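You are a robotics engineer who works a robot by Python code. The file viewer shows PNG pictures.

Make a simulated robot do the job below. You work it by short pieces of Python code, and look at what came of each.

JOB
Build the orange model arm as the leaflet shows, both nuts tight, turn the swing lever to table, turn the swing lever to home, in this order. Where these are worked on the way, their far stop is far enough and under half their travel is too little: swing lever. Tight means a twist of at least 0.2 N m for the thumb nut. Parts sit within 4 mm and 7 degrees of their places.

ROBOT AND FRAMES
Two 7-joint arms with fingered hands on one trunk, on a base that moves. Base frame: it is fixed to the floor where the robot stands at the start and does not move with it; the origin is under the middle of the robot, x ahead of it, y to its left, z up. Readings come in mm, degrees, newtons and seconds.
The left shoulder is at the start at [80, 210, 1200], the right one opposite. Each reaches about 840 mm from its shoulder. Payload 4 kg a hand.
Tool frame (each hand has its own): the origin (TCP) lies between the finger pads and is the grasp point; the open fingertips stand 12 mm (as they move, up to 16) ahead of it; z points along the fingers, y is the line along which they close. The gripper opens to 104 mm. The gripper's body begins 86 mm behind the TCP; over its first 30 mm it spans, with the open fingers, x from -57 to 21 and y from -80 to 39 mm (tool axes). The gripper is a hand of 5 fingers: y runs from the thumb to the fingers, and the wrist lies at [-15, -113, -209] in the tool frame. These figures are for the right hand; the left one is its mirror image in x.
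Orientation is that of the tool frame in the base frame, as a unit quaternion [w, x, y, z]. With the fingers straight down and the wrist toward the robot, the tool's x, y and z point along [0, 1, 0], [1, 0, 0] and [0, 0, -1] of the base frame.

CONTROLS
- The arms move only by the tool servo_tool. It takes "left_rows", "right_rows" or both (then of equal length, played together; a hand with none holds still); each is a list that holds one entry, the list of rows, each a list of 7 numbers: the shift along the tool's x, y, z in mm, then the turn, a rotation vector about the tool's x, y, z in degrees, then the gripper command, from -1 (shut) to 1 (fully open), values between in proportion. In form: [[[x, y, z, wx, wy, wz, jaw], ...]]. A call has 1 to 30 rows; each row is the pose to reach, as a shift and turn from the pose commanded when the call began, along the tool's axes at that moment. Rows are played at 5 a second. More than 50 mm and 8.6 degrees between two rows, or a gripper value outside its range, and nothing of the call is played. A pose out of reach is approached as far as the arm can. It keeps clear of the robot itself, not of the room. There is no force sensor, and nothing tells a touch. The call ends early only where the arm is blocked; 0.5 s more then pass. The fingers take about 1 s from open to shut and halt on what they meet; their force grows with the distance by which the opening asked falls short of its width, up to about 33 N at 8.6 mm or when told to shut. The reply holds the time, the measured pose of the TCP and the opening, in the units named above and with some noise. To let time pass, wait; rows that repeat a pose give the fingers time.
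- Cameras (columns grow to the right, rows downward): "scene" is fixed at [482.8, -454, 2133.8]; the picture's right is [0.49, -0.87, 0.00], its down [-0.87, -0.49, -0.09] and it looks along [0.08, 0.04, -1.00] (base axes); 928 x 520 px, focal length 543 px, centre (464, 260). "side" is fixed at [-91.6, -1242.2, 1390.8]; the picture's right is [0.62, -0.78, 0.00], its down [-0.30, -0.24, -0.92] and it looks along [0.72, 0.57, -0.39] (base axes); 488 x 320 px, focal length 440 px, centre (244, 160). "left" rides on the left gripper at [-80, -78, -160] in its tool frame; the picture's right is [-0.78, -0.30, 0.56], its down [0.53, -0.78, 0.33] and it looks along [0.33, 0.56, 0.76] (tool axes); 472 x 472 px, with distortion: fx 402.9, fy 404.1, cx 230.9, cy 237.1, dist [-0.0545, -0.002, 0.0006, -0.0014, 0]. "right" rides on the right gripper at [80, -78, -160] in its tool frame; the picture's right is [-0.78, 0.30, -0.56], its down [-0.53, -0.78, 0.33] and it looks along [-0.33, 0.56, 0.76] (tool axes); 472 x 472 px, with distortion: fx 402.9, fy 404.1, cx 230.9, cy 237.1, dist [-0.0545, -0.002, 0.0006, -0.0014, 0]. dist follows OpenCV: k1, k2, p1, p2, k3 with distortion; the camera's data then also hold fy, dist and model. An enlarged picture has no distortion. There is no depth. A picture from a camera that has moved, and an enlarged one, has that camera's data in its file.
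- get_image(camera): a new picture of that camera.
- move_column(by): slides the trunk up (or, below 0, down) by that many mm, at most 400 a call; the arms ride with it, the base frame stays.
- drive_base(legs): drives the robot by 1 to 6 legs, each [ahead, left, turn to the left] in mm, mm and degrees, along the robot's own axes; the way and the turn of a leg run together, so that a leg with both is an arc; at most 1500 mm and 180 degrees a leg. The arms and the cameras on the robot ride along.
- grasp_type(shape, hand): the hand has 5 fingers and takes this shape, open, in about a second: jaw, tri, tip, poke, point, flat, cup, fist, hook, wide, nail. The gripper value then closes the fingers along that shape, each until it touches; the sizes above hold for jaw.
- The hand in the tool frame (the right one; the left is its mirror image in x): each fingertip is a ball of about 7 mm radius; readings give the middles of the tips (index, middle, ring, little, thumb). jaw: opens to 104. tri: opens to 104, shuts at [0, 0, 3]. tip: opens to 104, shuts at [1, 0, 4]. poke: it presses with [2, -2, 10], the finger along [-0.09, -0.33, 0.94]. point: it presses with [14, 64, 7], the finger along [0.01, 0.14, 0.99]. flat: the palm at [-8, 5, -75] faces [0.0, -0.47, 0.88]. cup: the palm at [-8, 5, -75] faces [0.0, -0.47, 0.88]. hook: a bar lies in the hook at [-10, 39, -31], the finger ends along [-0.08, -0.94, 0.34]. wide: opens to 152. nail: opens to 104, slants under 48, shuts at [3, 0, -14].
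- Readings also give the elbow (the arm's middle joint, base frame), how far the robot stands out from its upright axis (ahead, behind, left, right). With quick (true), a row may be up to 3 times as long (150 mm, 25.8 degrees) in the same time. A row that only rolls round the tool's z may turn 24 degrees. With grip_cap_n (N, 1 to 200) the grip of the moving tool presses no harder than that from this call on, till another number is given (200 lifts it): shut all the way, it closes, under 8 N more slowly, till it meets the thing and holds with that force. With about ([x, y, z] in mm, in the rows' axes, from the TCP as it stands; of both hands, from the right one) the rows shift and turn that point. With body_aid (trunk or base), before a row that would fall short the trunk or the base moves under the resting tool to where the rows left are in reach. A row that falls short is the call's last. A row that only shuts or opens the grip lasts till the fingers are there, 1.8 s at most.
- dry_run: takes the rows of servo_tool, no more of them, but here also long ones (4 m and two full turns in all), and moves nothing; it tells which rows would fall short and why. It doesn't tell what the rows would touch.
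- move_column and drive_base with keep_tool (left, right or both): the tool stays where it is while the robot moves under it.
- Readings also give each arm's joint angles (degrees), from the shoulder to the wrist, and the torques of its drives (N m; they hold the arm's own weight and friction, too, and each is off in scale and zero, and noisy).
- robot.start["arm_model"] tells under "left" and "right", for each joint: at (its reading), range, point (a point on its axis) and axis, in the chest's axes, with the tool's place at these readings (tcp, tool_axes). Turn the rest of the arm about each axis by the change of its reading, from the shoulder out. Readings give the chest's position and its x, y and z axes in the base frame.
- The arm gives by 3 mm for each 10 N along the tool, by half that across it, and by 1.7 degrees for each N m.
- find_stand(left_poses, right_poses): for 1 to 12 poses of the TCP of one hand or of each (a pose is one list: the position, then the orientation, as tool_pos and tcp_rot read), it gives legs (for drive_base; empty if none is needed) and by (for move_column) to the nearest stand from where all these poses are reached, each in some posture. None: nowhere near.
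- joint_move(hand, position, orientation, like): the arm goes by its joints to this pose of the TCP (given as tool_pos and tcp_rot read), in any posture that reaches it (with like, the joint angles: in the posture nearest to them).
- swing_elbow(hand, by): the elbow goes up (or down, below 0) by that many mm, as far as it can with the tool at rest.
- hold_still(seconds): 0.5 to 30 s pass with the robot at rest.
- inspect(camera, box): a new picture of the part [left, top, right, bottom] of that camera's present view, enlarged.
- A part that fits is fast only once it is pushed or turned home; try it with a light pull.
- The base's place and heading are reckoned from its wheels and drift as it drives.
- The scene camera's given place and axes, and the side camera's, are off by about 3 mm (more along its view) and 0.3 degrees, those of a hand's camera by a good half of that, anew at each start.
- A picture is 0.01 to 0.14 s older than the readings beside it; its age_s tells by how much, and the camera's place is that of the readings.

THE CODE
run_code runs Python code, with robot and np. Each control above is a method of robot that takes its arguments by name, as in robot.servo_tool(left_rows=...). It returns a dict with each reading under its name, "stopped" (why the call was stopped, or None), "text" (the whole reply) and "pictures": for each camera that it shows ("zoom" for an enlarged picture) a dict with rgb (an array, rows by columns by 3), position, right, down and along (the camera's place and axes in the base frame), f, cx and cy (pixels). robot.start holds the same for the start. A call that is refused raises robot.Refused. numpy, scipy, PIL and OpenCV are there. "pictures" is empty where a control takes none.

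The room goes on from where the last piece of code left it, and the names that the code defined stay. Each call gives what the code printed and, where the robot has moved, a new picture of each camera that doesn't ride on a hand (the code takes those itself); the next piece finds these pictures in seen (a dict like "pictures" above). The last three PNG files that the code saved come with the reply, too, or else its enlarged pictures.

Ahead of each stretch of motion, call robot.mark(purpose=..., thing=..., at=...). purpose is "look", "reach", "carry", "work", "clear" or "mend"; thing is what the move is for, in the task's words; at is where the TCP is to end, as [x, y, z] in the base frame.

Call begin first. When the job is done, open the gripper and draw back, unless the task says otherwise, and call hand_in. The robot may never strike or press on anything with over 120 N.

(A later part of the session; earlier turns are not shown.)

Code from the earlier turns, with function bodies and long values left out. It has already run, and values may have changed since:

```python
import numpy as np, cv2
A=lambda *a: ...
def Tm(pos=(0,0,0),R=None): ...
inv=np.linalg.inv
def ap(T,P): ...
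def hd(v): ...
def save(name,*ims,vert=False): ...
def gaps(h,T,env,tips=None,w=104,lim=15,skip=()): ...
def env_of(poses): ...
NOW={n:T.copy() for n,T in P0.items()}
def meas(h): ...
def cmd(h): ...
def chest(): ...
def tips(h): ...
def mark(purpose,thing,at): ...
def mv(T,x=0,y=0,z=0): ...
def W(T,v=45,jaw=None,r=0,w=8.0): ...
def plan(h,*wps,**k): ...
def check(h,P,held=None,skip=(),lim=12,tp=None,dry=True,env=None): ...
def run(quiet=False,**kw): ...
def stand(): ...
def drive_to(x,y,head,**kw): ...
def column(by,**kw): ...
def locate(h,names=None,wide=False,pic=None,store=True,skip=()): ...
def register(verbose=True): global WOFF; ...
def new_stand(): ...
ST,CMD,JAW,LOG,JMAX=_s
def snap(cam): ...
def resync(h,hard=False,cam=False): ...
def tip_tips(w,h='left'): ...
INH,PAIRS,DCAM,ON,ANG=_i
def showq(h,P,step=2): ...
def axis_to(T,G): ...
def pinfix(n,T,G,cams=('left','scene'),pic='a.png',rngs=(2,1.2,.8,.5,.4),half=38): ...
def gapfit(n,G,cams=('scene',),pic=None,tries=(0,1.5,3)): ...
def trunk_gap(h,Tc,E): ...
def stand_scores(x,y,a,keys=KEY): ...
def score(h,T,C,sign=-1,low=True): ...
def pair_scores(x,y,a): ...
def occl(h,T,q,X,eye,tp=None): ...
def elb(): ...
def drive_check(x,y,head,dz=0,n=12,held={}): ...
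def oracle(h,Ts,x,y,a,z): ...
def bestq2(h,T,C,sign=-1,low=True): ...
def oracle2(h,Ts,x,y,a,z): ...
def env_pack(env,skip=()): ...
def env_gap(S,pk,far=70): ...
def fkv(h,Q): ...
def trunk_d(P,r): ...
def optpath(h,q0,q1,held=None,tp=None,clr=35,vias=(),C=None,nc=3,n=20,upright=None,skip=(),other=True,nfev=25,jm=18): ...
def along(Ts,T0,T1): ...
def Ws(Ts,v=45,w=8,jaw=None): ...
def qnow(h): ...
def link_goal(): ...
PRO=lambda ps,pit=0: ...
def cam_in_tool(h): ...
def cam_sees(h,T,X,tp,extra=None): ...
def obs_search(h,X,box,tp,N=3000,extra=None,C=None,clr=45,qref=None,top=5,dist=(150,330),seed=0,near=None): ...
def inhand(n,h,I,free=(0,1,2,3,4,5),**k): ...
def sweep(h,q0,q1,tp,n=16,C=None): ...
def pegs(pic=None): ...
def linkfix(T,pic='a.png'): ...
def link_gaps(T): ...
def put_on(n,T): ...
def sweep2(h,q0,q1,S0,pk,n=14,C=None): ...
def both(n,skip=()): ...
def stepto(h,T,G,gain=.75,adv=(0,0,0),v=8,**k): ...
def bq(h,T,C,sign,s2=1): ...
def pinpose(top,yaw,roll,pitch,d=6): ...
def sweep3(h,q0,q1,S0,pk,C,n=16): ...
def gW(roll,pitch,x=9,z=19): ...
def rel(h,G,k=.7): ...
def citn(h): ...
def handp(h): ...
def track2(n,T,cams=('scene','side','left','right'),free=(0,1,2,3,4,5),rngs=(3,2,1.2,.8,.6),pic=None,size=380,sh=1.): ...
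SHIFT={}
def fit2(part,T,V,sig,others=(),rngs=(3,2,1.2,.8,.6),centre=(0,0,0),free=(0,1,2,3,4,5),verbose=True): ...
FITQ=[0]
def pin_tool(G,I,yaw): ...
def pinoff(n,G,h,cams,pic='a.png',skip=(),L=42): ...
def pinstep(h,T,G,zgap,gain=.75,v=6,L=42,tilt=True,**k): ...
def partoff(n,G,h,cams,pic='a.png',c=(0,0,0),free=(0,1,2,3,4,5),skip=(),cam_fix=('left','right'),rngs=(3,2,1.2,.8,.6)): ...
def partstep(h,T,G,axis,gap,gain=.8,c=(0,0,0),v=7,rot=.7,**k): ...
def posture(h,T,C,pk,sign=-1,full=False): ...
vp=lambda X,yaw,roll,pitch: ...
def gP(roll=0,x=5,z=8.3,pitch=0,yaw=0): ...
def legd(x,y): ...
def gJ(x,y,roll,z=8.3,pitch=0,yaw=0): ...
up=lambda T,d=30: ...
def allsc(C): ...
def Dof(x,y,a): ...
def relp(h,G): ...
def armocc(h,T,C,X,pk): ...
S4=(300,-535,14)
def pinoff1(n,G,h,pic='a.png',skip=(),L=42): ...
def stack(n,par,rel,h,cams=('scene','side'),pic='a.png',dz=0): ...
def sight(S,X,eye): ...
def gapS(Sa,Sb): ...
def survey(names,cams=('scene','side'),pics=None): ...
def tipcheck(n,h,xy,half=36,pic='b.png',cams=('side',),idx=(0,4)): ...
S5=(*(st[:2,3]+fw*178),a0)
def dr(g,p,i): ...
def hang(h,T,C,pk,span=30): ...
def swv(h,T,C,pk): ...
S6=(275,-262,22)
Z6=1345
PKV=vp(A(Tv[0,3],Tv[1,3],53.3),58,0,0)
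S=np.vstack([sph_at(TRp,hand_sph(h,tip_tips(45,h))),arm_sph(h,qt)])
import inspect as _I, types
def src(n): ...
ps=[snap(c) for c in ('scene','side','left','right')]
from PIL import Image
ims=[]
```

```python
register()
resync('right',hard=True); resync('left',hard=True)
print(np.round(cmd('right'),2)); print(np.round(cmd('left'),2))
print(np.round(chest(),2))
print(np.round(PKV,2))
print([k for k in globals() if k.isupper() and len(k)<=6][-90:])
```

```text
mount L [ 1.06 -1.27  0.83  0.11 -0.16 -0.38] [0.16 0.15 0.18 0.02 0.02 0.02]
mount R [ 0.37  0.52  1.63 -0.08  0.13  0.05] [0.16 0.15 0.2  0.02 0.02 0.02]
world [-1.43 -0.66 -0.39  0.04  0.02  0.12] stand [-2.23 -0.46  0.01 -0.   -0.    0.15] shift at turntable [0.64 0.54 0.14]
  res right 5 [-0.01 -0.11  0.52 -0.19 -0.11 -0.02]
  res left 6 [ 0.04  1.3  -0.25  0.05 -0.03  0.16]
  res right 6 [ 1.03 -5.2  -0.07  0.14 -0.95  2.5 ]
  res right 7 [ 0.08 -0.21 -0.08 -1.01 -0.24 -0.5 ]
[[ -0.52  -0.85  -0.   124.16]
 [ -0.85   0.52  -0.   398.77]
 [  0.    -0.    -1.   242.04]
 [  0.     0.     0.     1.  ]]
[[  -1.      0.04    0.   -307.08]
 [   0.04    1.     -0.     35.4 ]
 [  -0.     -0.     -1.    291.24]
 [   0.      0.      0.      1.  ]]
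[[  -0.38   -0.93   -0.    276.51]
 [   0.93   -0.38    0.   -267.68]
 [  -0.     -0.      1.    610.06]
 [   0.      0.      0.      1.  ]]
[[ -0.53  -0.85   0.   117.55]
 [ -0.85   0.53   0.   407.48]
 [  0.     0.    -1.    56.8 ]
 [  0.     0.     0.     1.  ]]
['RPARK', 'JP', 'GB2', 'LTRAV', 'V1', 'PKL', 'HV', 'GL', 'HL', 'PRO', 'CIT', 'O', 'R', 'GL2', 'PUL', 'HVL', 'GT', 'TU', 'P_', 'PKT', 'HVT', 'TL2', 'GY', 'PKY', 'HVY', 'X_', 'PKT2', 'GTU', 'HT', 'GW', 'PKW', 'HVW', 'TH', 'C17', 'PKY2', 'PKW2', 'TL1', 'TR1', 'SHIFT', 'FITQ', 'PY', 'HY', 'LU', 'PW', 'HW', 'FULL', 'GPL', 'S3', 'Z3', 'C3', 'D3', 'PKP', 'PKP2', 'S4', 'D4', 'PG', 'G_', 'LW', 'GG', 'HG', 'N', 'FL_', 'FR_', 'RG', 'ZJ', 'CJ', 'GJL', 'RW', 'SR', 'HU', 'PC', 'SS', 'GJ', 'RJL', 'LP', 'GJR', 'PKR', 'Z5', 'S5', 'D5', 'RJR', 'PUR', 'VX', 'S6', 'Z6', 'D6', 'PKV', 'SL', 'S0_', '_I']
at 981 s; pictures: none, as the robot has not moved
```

```python
pk=env_pack(env_of()) if False else None
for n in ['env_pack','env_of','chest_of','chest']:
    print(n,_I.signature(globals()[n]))
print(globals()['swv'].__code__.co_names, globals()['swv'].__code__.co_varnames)
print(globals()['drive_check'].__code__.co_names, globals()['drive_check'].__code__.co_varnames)
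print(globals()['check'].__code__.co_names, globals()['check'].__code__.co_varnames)
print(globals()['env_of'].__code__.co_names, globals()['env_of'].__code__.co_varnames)
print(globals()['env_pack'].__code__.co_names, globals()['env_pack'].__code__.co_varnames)
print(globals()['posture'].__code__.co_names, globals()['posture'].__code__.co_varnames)
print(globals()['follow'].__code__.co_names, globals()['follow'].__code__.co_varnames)
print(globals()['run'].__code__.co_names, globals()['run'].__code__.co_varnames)
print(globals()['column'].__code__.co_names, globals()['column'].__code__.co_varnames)
print(S6,Z6,S5,S4)
```

```text
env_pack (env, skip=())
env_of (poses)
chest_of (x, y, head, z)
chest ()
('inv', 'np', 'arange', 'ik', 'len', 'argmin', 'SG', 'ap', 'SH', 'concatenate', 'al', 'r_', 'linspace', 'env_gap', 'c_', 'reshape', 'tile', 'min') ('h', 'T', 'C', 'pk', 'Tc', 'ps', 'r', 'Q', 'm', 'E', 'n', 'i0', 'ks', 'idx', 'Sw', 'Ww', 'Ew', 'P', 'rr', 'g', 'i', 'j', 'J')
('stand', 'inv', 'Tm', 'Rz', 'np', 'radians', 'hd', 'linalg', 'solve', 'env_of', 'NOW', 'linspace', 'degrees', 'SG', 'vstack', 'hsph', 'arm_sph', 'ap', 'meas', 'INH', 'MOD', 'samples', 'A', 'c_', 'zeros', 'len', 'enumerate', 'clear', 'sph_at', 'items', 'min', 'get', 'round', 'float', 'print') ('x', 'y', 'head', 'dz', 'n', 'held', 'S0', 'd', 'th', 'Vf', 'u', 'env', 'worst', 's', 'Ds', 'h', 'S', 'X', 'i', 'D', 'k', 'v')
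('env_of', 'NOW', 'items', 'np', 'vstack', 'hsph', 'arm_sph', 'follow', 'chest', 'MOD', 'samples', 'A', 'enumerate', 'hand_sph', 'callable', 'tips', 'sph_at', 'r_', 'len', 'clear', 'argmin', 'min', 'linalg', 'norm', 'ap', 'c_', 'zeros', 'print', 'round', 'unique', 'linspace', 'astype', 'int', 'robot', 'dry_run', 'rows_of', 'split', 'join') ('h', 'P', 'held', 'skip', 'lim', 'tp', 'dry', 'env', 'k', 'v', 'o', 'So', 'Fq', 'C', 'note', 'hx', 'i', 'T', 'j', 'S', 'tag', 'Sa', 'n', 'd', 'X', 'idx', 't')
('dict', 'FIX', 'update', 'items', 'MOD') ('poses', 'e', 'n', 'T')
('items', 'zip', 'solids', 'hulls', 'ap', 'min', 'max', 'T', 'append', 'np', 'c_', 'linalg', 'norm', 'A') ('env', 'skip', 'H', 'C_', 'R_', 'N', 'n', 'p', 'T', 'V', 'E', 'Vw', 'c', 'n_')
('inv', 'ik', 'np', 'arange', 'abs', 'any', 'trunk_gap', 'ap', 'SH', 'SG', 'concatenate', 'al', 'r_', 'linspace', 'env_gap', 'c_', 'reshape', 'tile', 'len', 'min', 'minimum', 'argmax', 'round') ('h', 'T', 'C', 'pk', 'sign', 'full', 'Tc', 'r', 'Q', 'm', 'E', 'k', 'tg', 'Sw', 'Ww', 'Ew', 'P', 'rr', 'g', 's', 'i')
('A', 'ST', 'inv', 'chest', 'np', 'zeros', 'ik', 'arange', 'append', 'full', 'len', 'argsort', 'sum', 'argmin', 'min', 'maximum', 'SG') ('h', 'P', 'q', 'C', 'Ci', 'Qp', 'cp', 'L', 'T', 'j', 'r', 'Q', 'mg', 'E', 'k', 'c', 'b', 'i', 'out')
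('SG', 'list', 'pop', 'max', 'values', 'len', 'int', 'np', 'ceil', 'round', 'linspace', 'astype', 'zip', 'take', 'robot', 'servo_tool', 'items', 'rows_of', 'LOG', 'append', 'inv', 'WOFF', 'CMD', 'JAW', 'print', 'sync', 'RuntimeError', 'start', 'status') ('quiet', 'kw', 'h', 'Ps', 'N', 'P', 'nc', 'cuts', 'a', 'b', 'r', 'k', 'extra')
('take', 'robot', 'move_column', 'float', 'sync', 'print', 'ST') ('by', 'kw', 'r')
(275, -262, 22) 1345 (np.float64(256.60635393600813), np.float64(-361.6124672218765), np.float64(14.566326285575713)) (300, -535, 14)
at 981 s; pictures: none, as the robot has not moved
```

```python
pk=env_pack(env_of(NOW))
print(ST.keys() if isinstance(ST,dict) else type(ST))
C0=chest()
for dz in (-100,-115,-130,-145):
    C=mv(C0,z=dz)
    print('dz',dz)
    for T in (mv(cmd('right'),z=dz),PKV):
        try: swv('right',T,C,pk)
        except Exception as e: print('err',e)
for dz in (-115,-130): drive_check(*stand(),dz=dz) if False else None
print(stand())
```

```text
dict_keys(['stopped', 't', 'left_tool_pos', 'left_tcp_rot', 'left_gripper_width', 'left_shape', 'left_fingertips', 'left_joint angles', 'left_joint torques', 'left_elbow', 'right_tool_pos', 'right_tcp_rot', 'right_gripper_width', 'right_shape', 'right_fingertips', 'right_joint angles', 'right_joint torques', 'right_elbow', 'trunk travel left (down, up)', 'robot x, y, heading', 'stands out', 'chest position', 'chest axes', 'arm_model', 'text', "left joints allow a turn about the tool's z of", "right joints allow a turn about the tool's z of"])
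dz -100
dz -115
dz -130
dz -145
[[  -0.38   -0.93    0.    275.25]
 [   0.93   -0.38   -0.   -273.39]
 [   0.      0.      1.     -0.64]
 [   0.      0.      0.      1.  ]]
at 981 s; pictures: none, as the robot has not moved
```

```python
for dz in (-100,-115,-130,-145):
    C=mv(C0,z=dz)
    print('dz',dz)
    for T in (mv(cmd('right'),z=dz),PKV):
        try:
            r=swv('right',T,C,pk)
            for x in r: print('  ',x)
            print('  --')
        except Exception as e: print('err',e)
print(ST['right_joint angles'],ST['right_elbow'],ST['robot x, y, heading'])
```

```text
6.76  -78.     44.83   76.3   -45.79  -18.11]
 [  21.59   70.54  -87.43   44.83   84.91  -42.03  -17.21]
 [  21.45   74.34  -96.64   44.83   94.12  -38.22  -17.16]
 [  20.69   78.08 -105.71   44.83  104.19  -34.46  -18.18]
 [  19.35   81.65 -114.72   44.83  115.45  -30.88  -20.57]]
   [[214.8   78.72 444.34]
 [212.04  70.24 422.97]
 [212.99  63.2  400.92]
 [217.63  57.81 378.87]
 [225.81  54.24 357.5 ]
 [237.28  52.59 337.45]
 [251.7   52.91 319.32]
 [268.63  55.2  303.68]
 [287.55  59.39 290.99]
 [307.89  65.34 281.65]
 [329.04  72.87 275.93]
 [350.34  81.77 274.01]
 [371.15  91.75 275.94]
 [390.84 102.51 281.68]
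 [408.81 113.73 291.04]
 [424.52 125.07 303.74]
 [437.48 136.18 319.39]
 [447.31 146.73 337.52]
 [453.7  156.38 357.58]
 [456.46 164.86 378.96]
 [455.51 171.9  401.01]
 [450.87 177.29 423.05]
 [442.7  180.86 444.43]]
  --
   [-110 -100  -90  -80  -70  -60  -50  -40  -30  -20  -10    0   10   20   30   40   50   60   70   80   90  100  110]
   [ 30.37  17.27   3.19  -3.37  -7.12 -13.37 -23.39 -27.95 -33.79 -22.5   -8.67  -5.33   2.2   11.3   19.23  25.75  30.66  33.81  41.21  50.05  50.05  50.05
  50.05]
   [29.19 29.19 29.19 29.19 29.19 29.19 29.19 29.19 29.19 29.19 29.19 29.19 29.19 29.19 29.19 29.19 29.19 29.19 29.19 29.19 29.19 29.19 29.19]
   [[ -17.51   73.98  115.     31.19  -62.64  -45.16  -74.55]
 [ -18.48   71.46  105.66   31.19  -54.35  -47.45  -72.6 ]
 [ -19.03   68.82   96.21   31.19  -46.23  -49.52  -70.31]
 [ -19.1    66.14   86.6    31.19  -38.24  -51.32  -67.73]
 [ -18.67   63.48   76.79   31.19  -30.34  -52.84  -64.92]
 [ -17.72   60.93   66.71   31.19  -22.49  -54.03  -61.93]
 [ -16.23   58.57   56.33   31.19  -14.68  -54.89  -58.8 ]
 [ -14.23   56.48   45.62   31.19   -6.88  -55.39  -55.58]
 [ -11.74   54.75   34.58   31.19    0.91  -55.53  -52.33]
 [  -8.84   53.45   23.24   31.19    8.69  -55.31  -49.08]
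 [  -5.63   52.65   11.68   31.19   16.49  -54.72  -45.88]
 [  -2.27   52.37   -0.     31.19   24.31  -53.78  -42.77]
 [   1.1    52.65  -11.68   31.19   32.17  -52.51  -39.82]
 [   4.31   53.45  -23.24   31.19   40.1   -50.93  -37.06]
 [   7.21   54.75  -34.58   31.19   48.11  -49.06  -34.54]
 [   9.7    56.48  -45.62   31.19   56.26  -46.94  -32.32]
 [  11.7    58.57  -56.33   31.19   64.6   -44.6   -30.47]
 [  13.19   60.93  -66.71   31.19   73.21  -42.09  -29.06]
 [  14.14   63.48  -76.79   31.19   82.18  -39.47  -28.19]
 [  14.56   66.14  -86.6    31.19   91.63  -36.79  -27.95]
 [  14.49   68.82  -96.21   31.19  101.7   -34.12  -28.49]
 [  13.95   71.46 -105.66   31.19  112.56  -31.56  -29.95]
 [  12.97   73.98 -115.     31.19  124.38  -29.19  -32.48]]
   [[239.88  94.01 404.93]
 [238.43  86.35 389.35]
 [239.78  79.75 373.29]
 [243.89  74.41 357.23]
 [250.64  70.49 341.66]
 [259.82  68.11 327.04]
 [271.15  67.35 313.84]
 [284.29  68.23 302.44]
 [298.84  70.71 293.2 ]
 [314.36  74.73 286.39]
 [330.38  80.17 282.22]
 [346.4   86.85 280.82]
 [361.95  94.57 282.23]
 [376.55 103.11 286.41]
 [389.75 112.19 293.23]
 [401.16 121.55 302.48]
 [410.43 130.9  313.89]
 [417.28 139.96 327.1 ]
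 [421.49 148.45 341.71]
 [422.95 156.1  357.29]
 [421.6  162.7  373.35]
 [417.49 168.04 389.42]
 [410.74 171.96 404.99]]
  --
dz -145
   [-110 -100  -90  -80  -70  -60  -50  -40  -30  -20  -10    0   10   20   30   40   50   60   70   80   90  100  110]
   [ 50.91  31.88  10.4  -11.41 -21.08 -25.38 -35.33 -43.61 -46.65 -29.14 -16.56  -2.44   9.19  19.87  33.38  40.71  45.86  50.12  56.83  56.55  77.43  90.33
  90.33]
   [32.28 41.29 42.83 42.83 42.83 42.83 42.83 42.83 42.83 42.83 42.83 42.83 42.83 42.83 42.83 42.83 42.83 42.83 42.83 42.83 42.83 41.29 32.28]
   [[ -23.12   81.65  114.72   44.83  -61.94  -52.11  -78.33]
 [ -24.45   78.08  105.71   44.83  -54.17  -55.34  -75.83]
 [ -25.21   74.34   96.64   44.83  -46.51  -58.27  -72.92]
 [ -25.35   70.54   87.43   44.83  -38.91  -60.86  -69.68]
 [ -24.83   66.76   78.     44.83  -31.32  -63.05  -66.15]
 [ -23.61   63.11   68.23   44.83  -23.73  -64.81  -62.39]
 [ -21.65   59.71   58.05   44.83  -16.12  -66.11  -58.45]
 [ -18.94   56.68   47.37   44.83   -8.48  -66.92  -54.39]
 [ -15.49   54.15   36.16   44.83   -0.84  -67.23  -50.27]
 [ -11.38   52.22   24.45   44.83    6.8   -67.03  -46.14]
 [  -6.77   51.02   12.34   44.83   14.43  -66.33  -42.06]
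 [  -1.88   50.61   -0.     44.83   22.05  -65.14  -38.1 ]
 [   3.     51.02  -12.34   44.83   29.65  -63.48  -34.29]
 [   7.61   52.22  -24.45   44.83   37.23  -61.38  -30.71]
 [  11.72   54.15  -36.16   44.83   44.83  -58.87  -27.39]
 [  15.17   56.68  -47.37   44.83   52.47  -56.01  -24.41]
 [  17.89   59.71  -58.05   44.83   60.21  -52.84  -21.81]
 [  19.85   63.11  -68.23   44.83   68.12  -49.42  -19.68]
 [  21.07   66.76  -78.     44.83   76.3   -45.79  -18.11]
 [  21.59   70.54  -87.43   44.83   84.91  -42.03  -17.21]
 [  21.45   74.34  -96.64   44.83   94.12  -38.22  -17.16]
 [  20.69   78.08 -105.71   44.83  104.19  -34.46  -18.18]
 [  19.35   81.65 -114.72   44.83  115.45  -30.88  -20.57]]
   [[214.8   78.72 429.34]
 [212.04  70.24 407.97]
 [212.99  63.2  385.92]
 [217.63  57.81 363.87]
 [225.81  54.24 342.5 ]
 [237.28  52.59 322.45]
 [251.7   52.91 304.32]
 [268.63  55.2  288.68]
 [287.55  59.39 275.99]
 [307.89  65.34 266.65]
 [329.04  72.87 260.93]
 [350.34  81.77 259.01]
 [371.15  91.75 260.94]
 [390.84 102.51 266.68]
 [408.81 113.73 276.04]
 [424.52 125.07 288.74]
 [437.48 136.18 304.39]
 [447.31 146.73 322.52]
 [453.7  156.38 342.58]
 [456.46 164.86 363.96]
 [455.51 171.9  386.01]
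 [450.87 177.29 408.05]
 [442.7  180.86 429.43]]
  --
   [-110 -100  -90  -80  -70  -60  -50  -40  -30  -20  -10    0   10   20   30   40   50   60   70   80   90  100  110]
   [ 25.32  11.79  -1.17  -6.67 -13.49 -25.83 -36.38 -42.11 -36.99 -22.89 -16.97  -5.6    5.15  14.96  23.53  30.6   35.96  39.44  40.93  41.35  50.05  50.05
  50.05]
   [32.03 32.24 32.24 32.24 32.24 32.24 32.24 32.24 32.24 32.24 32.24 32.24 32.24 32.24 32.24 32.24 32.24 32.24 32.24 32.24 32.24 32.24 32.03]
   [[ -18.83   75.98  114.97   34.24  -62.69  -46.77  -75.01]
 [ -19.89   73.22  105.69   34.24  -54.51  -49.28  -72.95]
 [ -20.48   70.34   96.32   34.24  -46.5   -51.55  -70.52]
 [ -20.56   67.4    86.79   34.24  -38.6   -53.54  -67.8 ]
 [ -20.11   64.49   77.05   34.24  -30.77  -55.21  -64.82]
 [ -19.1    61.69   67.03   34.24  -22.99  -56.54  -61.65]
 [ -17.5    59.1    56.68   34.24  -15.23  -57.51  -58.34]
 [ -15.33   56.8    45.97   34.24   -7.49  -58.09  -54.94]
 [ -12.63   54.9    34.89   34.24    0.25  -58.27  -51.48]
 [  -9.46   53.46   23.48   34.24    7.98  -58.06  -48.03]
 [  -5.96   52.57   11.81   34.24   15.73  -57.46  -44.63]
 [  -2.27   52.27   -0.     34.24   23.49  -56.47  -41.33]
 [   1.42   52.57  -11.81   34.24   31.27  -55.12  -38.17]
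 [   4.93   53.46  -23.48   34.24   39.1   -53.42  -35.21]
 [   8.1    54.9   -34.89   34.24   47.01  -51.41  -32.5 ]
 [  10.8    56.8   -45.97   34.24   55.03  -49.13  -30.09]
 [  12.97   59.1   -56.68   34.24   63.22  -46.61  -28.06]
 [  14.56   61.69  -67.03   34.24   71.66  -43.89  -26.47]
 [  15.58   64.49  -77.05   34.24   80.45  -41.04  -25.42]
 [  16.03   67.4   -86.79   34.24   89.7   -38.11  -25.02]
 [  15.95   70.34  -96.32   34.24   99.58  -35.18  -25.42]
 [  15.36   73.22 -105.69   34.24  110.27  -32.34  -26.79]
 [  14.3    75.98 -114.97   34.24  121.98  -29.7   -29.3 ]]
   [[233.43  91.2  400.13]
 [231.69  83.34 383.22]
 [232.96  76.64 365.79]
 [237.2   71.29 348.35]
 [244.28  67.46 331.45]
 [253.99  65.26 315.59]
 [266.03  64.76 301.26]
 [280.03  65.98 288.88]
 [295.57  68.87 278.85]
 [312.18  73.36 271.46]
 [329.35  79.3  266.93]
 [346.56  86.52 265.41]
 [363.29  94.79 266.95]
 [379.02 103.86 271.48]
 [393.29 113.46 278.88]
 [405.66 123.3  288.93]
 [415.75 133.07 301.31]
 [423.25 142.49 315.65]
 [427.95 151.25 331.51]
 [429.68 159.11 348.42]
 [428.41 165.81 365.86]
 [424.17 171.16 383.29]
 [417.09 174.99 400.2 ]]
  --
[22.0, 71.3, -89.3, 46.1, 85.5, -41.4, -15.6] [718.2, -836.5, 1364.8] [320.2, -571.0, 11.6]
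at 981 s; pictures: none, as the robot has not moved
```

```python
print(JAW, ST['left_gripper_width'], ST['right_gripper_width'])
print(W(np.eye(4),jaw=44))
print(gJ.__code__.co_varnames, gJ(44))
print(tips('left'),tips('right'))
S=stand(); print(hd(S))
drive_check(S[0,3],S[1,3],hd(S)-90,dz=-125)
drive_check(S6[0],S6[1],S6[2],dz=-125)
```

```text
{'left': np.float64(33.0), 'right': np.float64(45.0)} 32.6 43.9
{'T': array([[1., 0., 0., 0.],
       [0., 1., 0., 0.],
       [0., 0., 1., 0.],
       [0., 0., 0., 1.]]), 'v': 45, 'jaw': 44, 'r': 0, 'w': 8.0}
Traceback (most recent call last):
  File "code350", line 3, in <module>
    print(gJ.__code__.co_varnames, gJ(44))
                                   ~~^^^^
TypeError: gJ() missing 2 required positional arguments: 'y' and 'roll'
at 981 s; pictures: none, as the robot has not moved
```

```python
print(tips('left'),tips('right'))
S=stand(); print(hd(S))
print(drive_check(S[0,3],S[1,3],hd(S)-90,dz=-125))
print(drive_check(S6[0],S6[1],S6[2],dz=-125))
```

```text
[[  0.3  23.2   3.9]
 [  8.6  -4.6 -48.1]
 [ 25.1  -7.2 -55.3]
 [ 36.3  -7.7 -62.8]
 [  0.2 -24.7   3.2]] [[ -0.4  28.8   4.5]
 [ -9.   -3.6 -46.7]
 [-25.2  -7.4 -55.2]
 [-36.1  -9.8 -61.6]
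 [ -0.9 -29.9   3.3]]
[ 112.32 -157.68  -64.84  -44.81]
Traceback (most recent call last):
  File "code351", line 3, in <module>
    print(drive_check(S[0,3],S[1,3],hd(S)-90,dz=-125))
          ~~~~~~~~~~~^^^^^^^^^^^^^^^^^^^^^^^^^^^^^^^^
ValueError: could not broadcast input array from shape (4,3,3) into shape (3,3)
at 981 s; pictures: none, as the robot has not moved
```

```python
def here():
    S=stand(); return (S[0,3],S[1,3],hd(S)[0]-90)
print(here())
print(drive_check(*here(),dz=-125))
C6=mv(chest(),z=-125)
GX=NOW['gcap'][:3,3]
for yaw in (-30,-20,-10,0,10,20):
    T=vp((GX[0],GX[1],17),yaw,0,0)
    a,g,m,Q,E=swv('left',T,C6,pk)
    i=np.argmin(abs(a))
    print(yaw,gaps('left',T,env_of(NOW),tips=tip_tips('left',52) if False else None,w=52,lim=25,skip=('gcap',)))
    print('   ',[(int(a[k]),int(g[k]),int(m[k])) for k in range(0,len(a),3)], np.round(Q[i]))
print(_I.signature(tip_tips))
```

```text
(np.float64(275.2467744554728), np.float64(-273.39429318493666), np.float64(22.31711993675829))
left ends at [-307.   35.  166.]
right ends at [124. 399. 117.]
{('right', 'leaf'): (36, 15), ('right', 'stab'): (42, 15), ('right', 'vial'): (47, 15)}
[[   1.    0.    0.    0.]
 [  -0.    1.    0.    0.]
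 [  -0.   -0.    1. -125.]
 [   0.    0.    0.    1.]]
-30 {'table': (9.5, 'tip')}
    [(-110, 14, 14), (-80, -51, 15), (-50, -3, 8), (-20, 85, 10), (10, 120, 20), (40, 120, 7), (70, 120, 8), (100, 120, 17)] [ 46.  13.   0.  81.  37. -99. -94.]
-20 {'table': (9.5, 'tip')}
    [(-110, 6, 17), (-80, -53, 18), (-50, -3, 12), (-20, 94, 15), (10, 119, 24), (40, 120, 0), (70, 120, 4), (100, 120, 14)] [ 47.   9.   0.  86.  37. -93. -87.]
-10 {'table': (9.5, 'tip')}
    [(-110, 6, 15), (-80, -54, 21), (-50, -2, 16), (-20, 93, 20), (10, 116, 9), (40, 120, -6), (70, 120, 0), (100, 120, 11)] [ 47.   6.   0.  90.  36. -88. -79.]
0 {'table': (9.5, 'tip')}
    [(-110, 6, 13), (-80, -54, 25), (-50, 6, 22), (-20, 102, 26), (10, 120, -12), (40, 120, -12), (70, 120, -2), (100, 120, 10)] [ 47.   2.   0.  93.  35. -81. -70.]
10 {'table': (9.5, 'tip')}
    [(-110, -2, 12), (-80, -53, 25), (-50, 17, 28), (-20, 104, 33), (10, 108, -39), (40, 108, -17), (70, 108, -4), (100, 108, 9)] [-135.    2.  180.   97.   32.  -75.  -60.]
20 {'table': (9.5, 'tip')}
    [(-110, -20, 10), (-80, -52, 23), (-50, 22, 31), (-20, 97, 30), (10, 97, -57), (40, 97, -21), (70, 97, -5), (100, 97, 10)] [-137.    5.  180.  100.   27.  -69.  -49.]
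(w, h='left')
at 981 s; pictures: none, as the robot has not moved
```

```python
mark('reach','vial',PKV)
column(-125)
resync('right',hard=True); resync('left',hard=True); DCAM.clear()
print(np.round(cmd('right'),2)); print(ST['right_joint angles'],ST['left_joint angles'])
T=track2('vial',NOW['vial'],cams=('scene','side','right'),free=(0,1),pic='a.png')
print(np.round(T,2),SHIFT,FITQ)
```

```text
column None [323.6, -573.5, 1335.2]
[[ -0.52  -0.85  -0.   123.55]
 [ -0.85   0.52  -0.   396.5 ]
 [  0.     0.    -1.   118.74]
 [  0.     0.     0.     1.  ]]
[22.1, 71.2, -89.3, 46.2, 85.3, -41.4, -15.5] [48.4, 37.0, -12.5, 78.9, 39.4, -93.2, -51.3]
vial ['scene', 'side', 'right'] fit2: n [166, 123, 176] med 0.09 in 0.77 [np.int64(355)] moved [-0.09 -0.01] sd [0.18 0.2 ] shifts [[0.1, 0.1, 0.0], [-0.0, -0.1, -0.1], [-0.7, -0.0, 0.4]]
[[ -0.18  -0.98   0.   117.46]
 [  0.98  -0.18   0.   407.48]
 [  0.     0.     1.     0.  ]
 [  0.     0.     0.     1.  ]] {'scene': array([0.07, 0.06, 0.03]), 'side': array([-0.04, -0.06, -0.06]), 'right': array([-0.73, -0.04,  0.44])} [np.int64(355)]
at 983 s; pictures: scene, side, a.png
```

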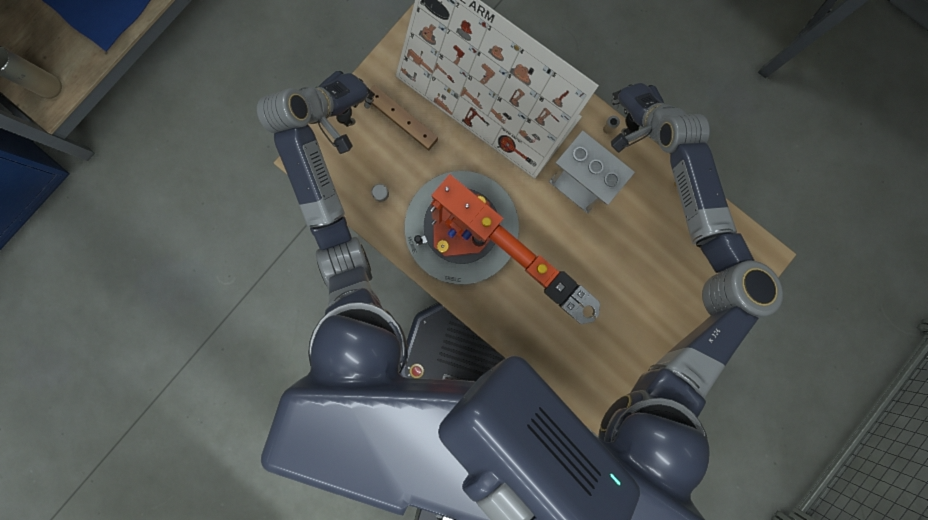

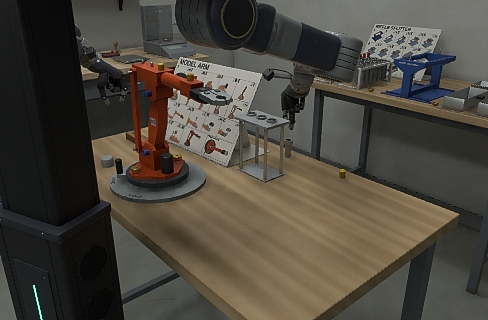

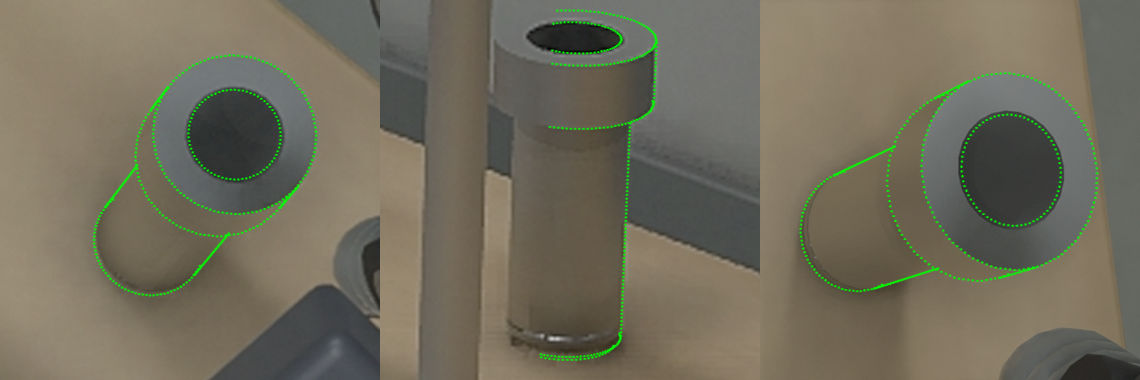

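```python
NOW['vial']=T
PKV=vp((T[0,3],T[1,3],53.8),58,0,0)
HVV=mv(PKV,z=20)
PKG=vp((GX[0],GX[1],16.5),-12,0,0)
HVG=mv(PKG,z=26)
PR=plan('right',W(HVV,v=35,jaw=45))
PL=plan('left',W(mv(HVG,z=25),v=110,jaw=54,r=20),W(HVG,v=50,jaw=54))
check('right',PR,lim=30); check('left',PL,lim=40)
showq('left',PL,step=2)
print(len(PR),len(PL))
```

```text
right 4 rows; margin 31 end q [ 15.  68. -88.  33.  91. -38. -26.] gaps {'vial/tip': (8.5, 3)}
  dry: every row is in reach
left 8 rows; margin 20 end q [ 63.   8. -18.  92.  39. -91. -75.] gaps {'gcap/tip': (16.0, 7), 'table/tip': (35.0, 7)}
  dry: every row is in reach
   [-303.   31.  165.] [ 49  37 -15  79  40 -92 -51] 23
   [-273.    4.  137.] [ 54  29 -18  85  42 -93 -55] 22
   [-221.  -43.   89.] [ 54  14 -11  94  39 -95 -68] 20
   [-201.  -61.   52.] [ 63   8 -18  93  39 -92 -75] 23
4 8
at 983 s; pictures: scene, side
```

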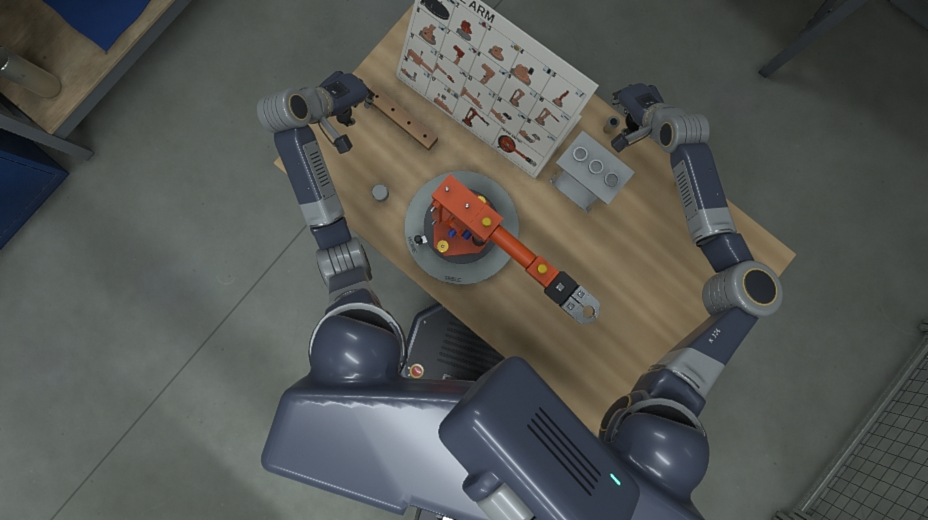

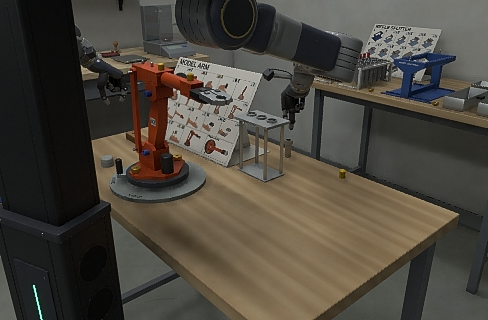

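```python
mark('reach','vial and grey cap',HVV)
run(left=PL,right=PR)
print(ST['right_joint angles'],ST['left_joint angles'])
Tv=track2('vial',NOW['vial'],cams=('scene','side','right'),free=(0,1),pic='a.png'); sv=SHIFT['right'].copy()
Tg=track2('gcap',NOW['gcap'],cams=('scene','side','left'),free=(0,1),pic='b.png'); sg=SHIFT['left'].copy()
print('vial in tool',np.round(ap(inv(handp('right'))@mv(Tv,*sv),A([0,0,53.8])),2))
print('gcap in tool',np.round(ap(inv(handp('left'))@mv(Tg,*sg),A([0,0,16.5])),2))
print(np.round(handp('right')[:3,3]-cmd('right')[:3,3],2),np.round(handp('left')[:3,3]-cmd('left')[:3,3],2))
print(tips('right')[[0,4]],tips('left')[[0,4]])
```

```text
left t 985.8 at [-200.21  -61.65   45.44] off [ 0.33 -1.04 -0.56] [-0.05 -0.06  0.13] w 52.8 q [ 58.   7. -11.  92.  38. -92. -76.]
right t 985.8 at [116.7  408.46  77.55] off [-0.76  0.98  0.25] [-0.32 -0.03 -0.2 ] w 43.9 q [ 16.  67. -85.  34.  88. -39. -24.]
[15.5, 67.0, -85.2, 33.9, 88.1, -38.8, -24.5] [57.7, 7.4, -11.3, 92.5, 37.8, -92.0, -76.5]
vial ['scene', 'side', 'right'] fit2: n [134, 97, 171] med 0.08 in 0.79 [np.int64(310)] moved [ 0.04 -0.04] sd [0.18 0.2 ] shifts [[0.1, 0.1, 0.0], [-0.1, -0.1, -0.0], [0.1, -0.0, -0.2]]
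gcap ['scene', 'side', 'left'] fit2: n [149, 193, 162] med 0.15 in 0.82 [np.int64(387)] moved [-0.13  0.09] sd [0.21 0.17] shifts [[0.1, 0.1, -0.0], [-0.1, -0.1, 0.1], [-0.0, 0.1, -0.9]]
vial in tool [-0.71 -0.8  24.67]
gcap in tool [ 1.18  1.34 28.48]
[-0.94 -0.2   0.98] [ 0.61 -1.28 -1.92]
[[ -0.4  28.8   4.5]
 [ -0.9 -29.9   3.3]] [[ -0.3  32.9   4.7]
 [  0.  -35.    2.8]]
at 986 s; pictures: scene, side, a.png, b.png
```

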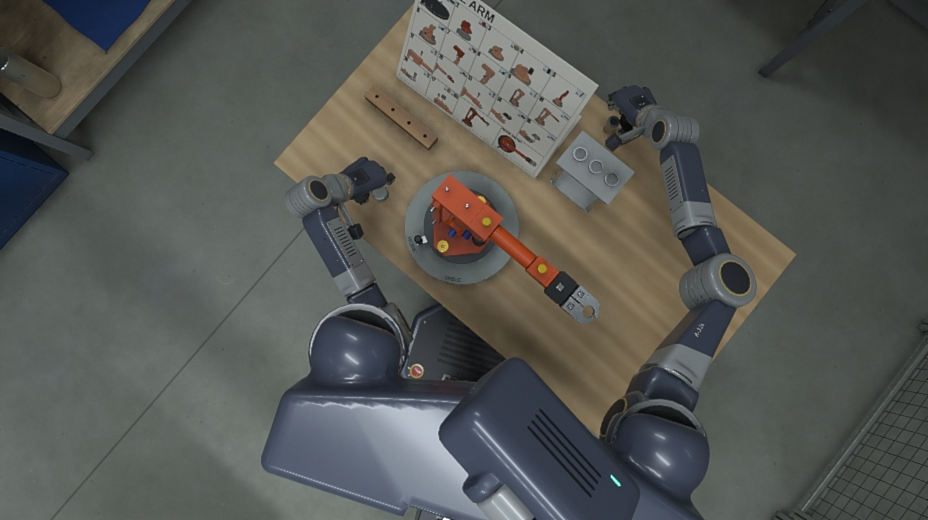

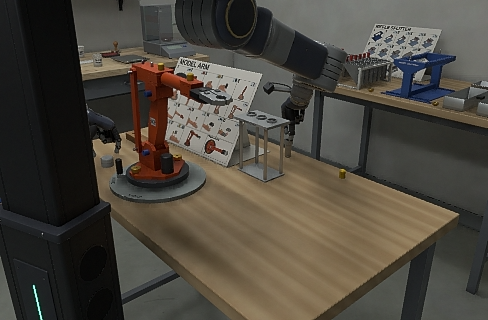

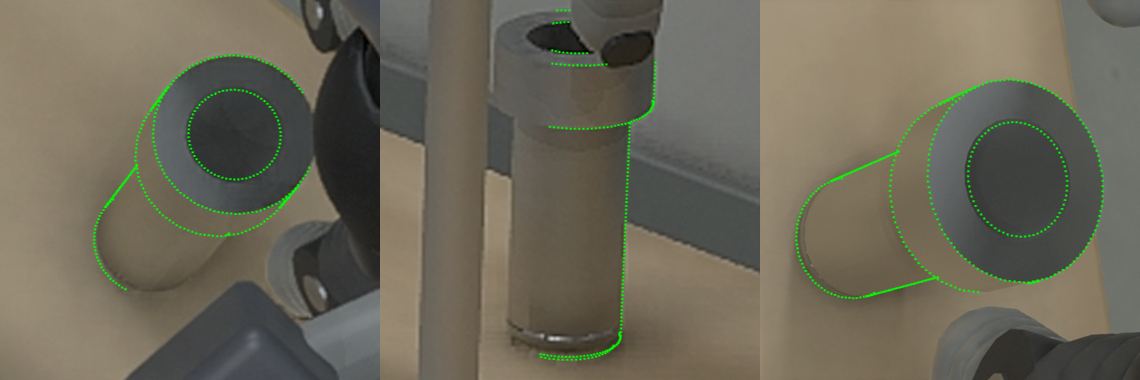

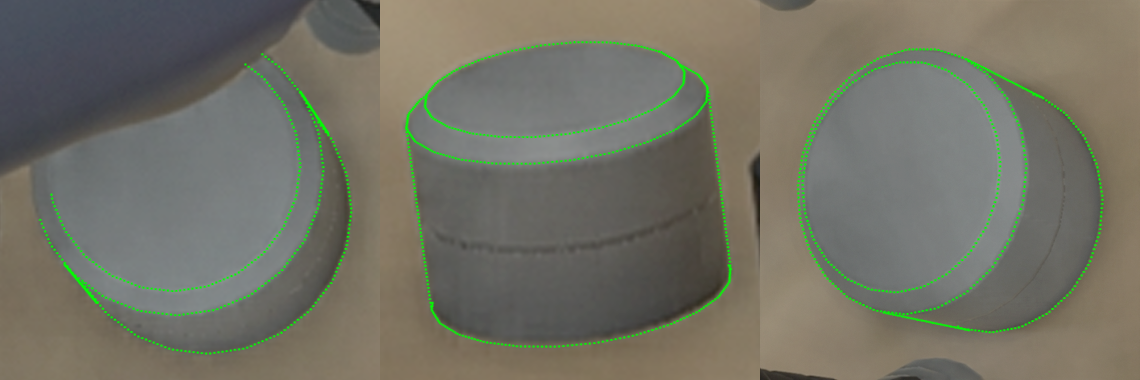

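```python
print(tip_tips(29,'right')[[0,4]],tip_tips(38,'left')[[0,4]])
TRv=cmd('right')@Tm(None,[-0.71+0.2,-0.8+0.4,24.67-3.8]) if False else None
def shl(T,d):
    U=T.copy(); U[:3,3]=T[:3,3]+T[:3,:3]@A(d); return U
TRv=shl(cmd('right'),[-0.5,-0.4,20.8])
TLg=shl(cmd('left'),[1.1,2.0,24.6])
PR=plan('right',W(TRv,v=25,jaw=37)); PL=plan('left',W(TLg,v=28,jaw=47))
mark('reach','vial and grey cap',TRv)
run(left=PL,right=PR)
Tv=track2('vial',Tv,cams=('scene','side','right'),free=(0,1),pic='a.png'); sv=SHIFT['right'].copy()
Tg=track2('gcap',Tg,cams=('scene','side','left'),free=(0,1),pic='b.png'); sg=SHIFT['left'].copy()
print('vial in tool',np.round(ap(inv(handp('right'))@mv(Tv,*sv),A([0,0,53.8])),2))
print('gcap in tool',np.round(ap(inv(handp('left'))@mv(Tg,*sg),A([0,0,16.5])),2))
print(tips('right')[[0,4]],tips('left')[[0,4]])
```

```text
[[  0.   21.5   3.5]
 [  0.  -22.5   3. ]] [[ -0.   26.    3.5]
 [ -0.  -27.    3. ]]
left t 986.9 at [-199.46  -59.76   21.24] off [ 1.74 -1.34 -0.16] [-0.05 -0.06  0.03] w 46.5 q [ 57.   6. -11.  89.  38. -88. -79.]
right t 986.9 at [117.42 407.29  55.85] off [-0.64 -0.4  -0.65] [-0.32 -0.03 -0.2 ] w 36.8 q [ 13.  65. -83.  30.  89. -37. -29.]
vial ['scene', 'side', 'right'] fit2: n [105, 50, 152] med 0.08 in 0.74 [np.int64(221)] moved [-0.    0.11] sd [0.2  0.22] shifts [[0.1, 0.0, 0.0], [-0.1, -0.0, 0.1], [-0.3, 0.5, 0.8]]
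gcap ['scene', 'side', 'left'] fit2: n [123, 190, 117] med 0.17 in 0.79 [np.int64(310)] moved [-0.01 -0.05] sd [0.21 0.17] shifts [[0.1, 0.1, -0.0], [-0.1, -0.1, 0.1], [0.4, -0.2, -0.3]]
vial in tool [-0.85 -0.18  4.01]
gcap in tool [ 1.46 -0.7   4.34]
[[  0.   22.6   2.9]
 [ -0.1 -23.9   2.6]] [[  0.1  31.    4.6]
 [ -0.5 -30.8   3.7]]
at 987 s; pictures: scene, side, a.png, b.png
```

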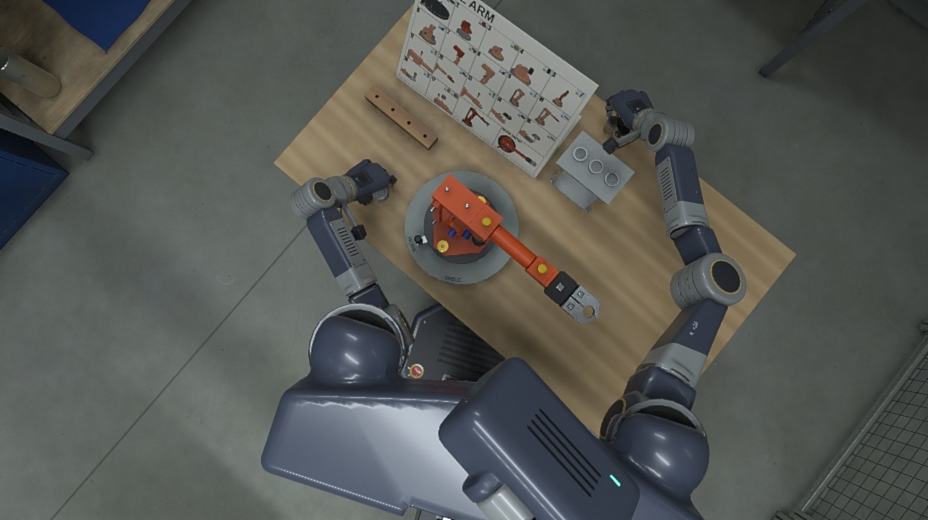

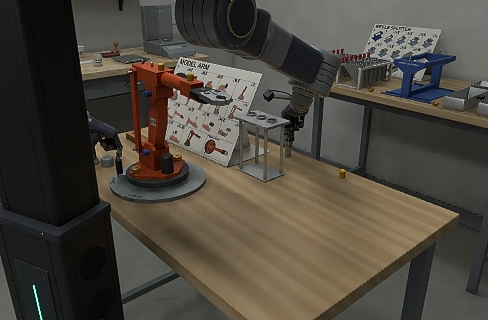

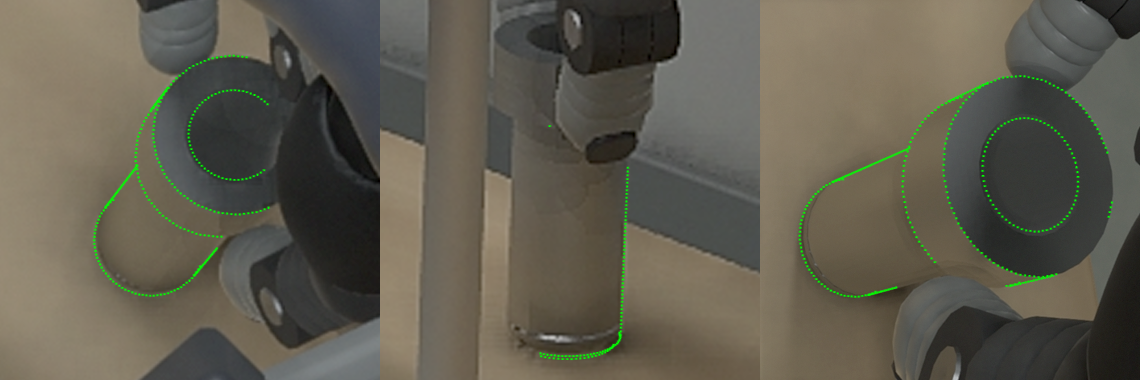

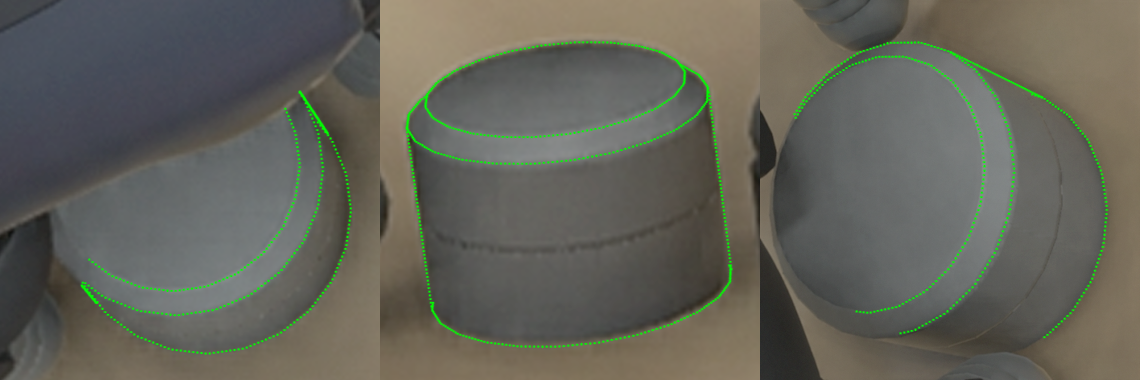

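```python
for i in range(3):
    snap('right'); print(ST['right_gripper_width'],tips('right')[[0,4]].ravel(),ST['left_gripper_width'],tips('left')[[0,4]].ravel())
print(JAW)
```

```text
36.8 [  0.   22.6   2.9  -0.1 -23.9   2.6] 46.5 [  0.1  31.    4.6  -0.5 -30.8   3.7]
36.8 [  0.   22.6   2.9  -0.1 -23.9   2.6] 46.5 [  0.1  31.    4.6  -0.5 -30.8   3.7]
36.8 [  0.   22.6   2.9  -0.1 -23.9   2.6] 46.5 [  0.1  31.    4.6  -0.5 -30.8   3.7]
{'left': np.float64(47.0), 'right': np.float64(37.0)}
at 987 s; pictures: none, as the robot has not moved
```

```python
TRv=shl(cmd('right'),[-0.7,0.2,0.7]); TLg=shl(cmd('left'),[1.3,-0.2,0.4])
PR=[(TRv,37.),(TRv,0.),(TRv,0.),(TRv,0.)]; PL=[(TLg,47.),(TLg,0.),(TLg,0.),(TLg,0.)]
print(plan('right',W(TRv,v=10,jaw=37))[0][1])
mark('reach','vial and grey cap',TRv)
run(left=PL,right=PR,grip_cap_n=13)
Tv2=track2('vial',Tv,cams=('scene','side','right'),free=(0,1,2,3,4),pic='a.png'); sv=SHIFT['right'].copy()
Tg2=track2('gcap',Tg,cams=('scene','side','left'),free=(0,1,2,3,4),pic='b.png'); sg=SHIFT['left'].copy()
print('vial in tool',np.round(ap(inv(handp('right'))@mv(Tv2,*sv),A([0,0,53.8])),2))
print('gcap in tool',np.round(ap(inv(handp('left'))@mv(Tg2,*sg),A([0,0,16.5])),2))
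print(tips('right')[[0,4]],tips('left')[[0,4]])
```

```text
37.0
left t 989.0 at [-199.92  -59.44   20.04] off [ 2.59 -1.09 -0.96] [-0.05 -0.06  0.13] w 33.6 q [ 57.   7. -11.  88.  38. -88. -79.]
right t 989.0 at [117.23 409.9   56.15] off [-1.03  1.51  0.35] [-0.21 -0.05 -0.2 ] w 25.2 q [ 13.  65. -83.  29.  90. -37. -30.]
vial ['scene', 'side', 'right'] fit2: n [90, 49, 126] med 0.09 in 0.80 [np.int64(208)] moved [-0.04 -0.03  1.02  0.5   0.31] sd [0.21 0.27 0.35 0.22 0.18] shifts [[0.1, 0.0, 0.0], [-0.1, -0.1, -0.0], [-0.3, 0.4, -0.1]]
gcap ['scene', 'side', 'left'] fit2: n [88, 157, 123] med 0.12 in 0.83 [np.int64(295)] moved [-0.17 -0.26  0.37 -0.97 -0.8 ] sd [0.25 0.19 0.27 0.35 0.3 ] shifts [[0.0, 0.1, -0.0], [-0.0, -0.1, -0.0], [0.8, 1.1, 0.3]]
vial in tool [ 1.25 -0.7   1.29]
gcap in tool [ 0.05 -1.05  2.83]
[[  1.2  18.7   2.8]
 [ -0.2 -18.4   3.2]] [[ -1.5  23.6   4.4]
 [ -0.2 -23.8   2.9]]
at 989 s; pictures: scene, side, a.png, b.png
```

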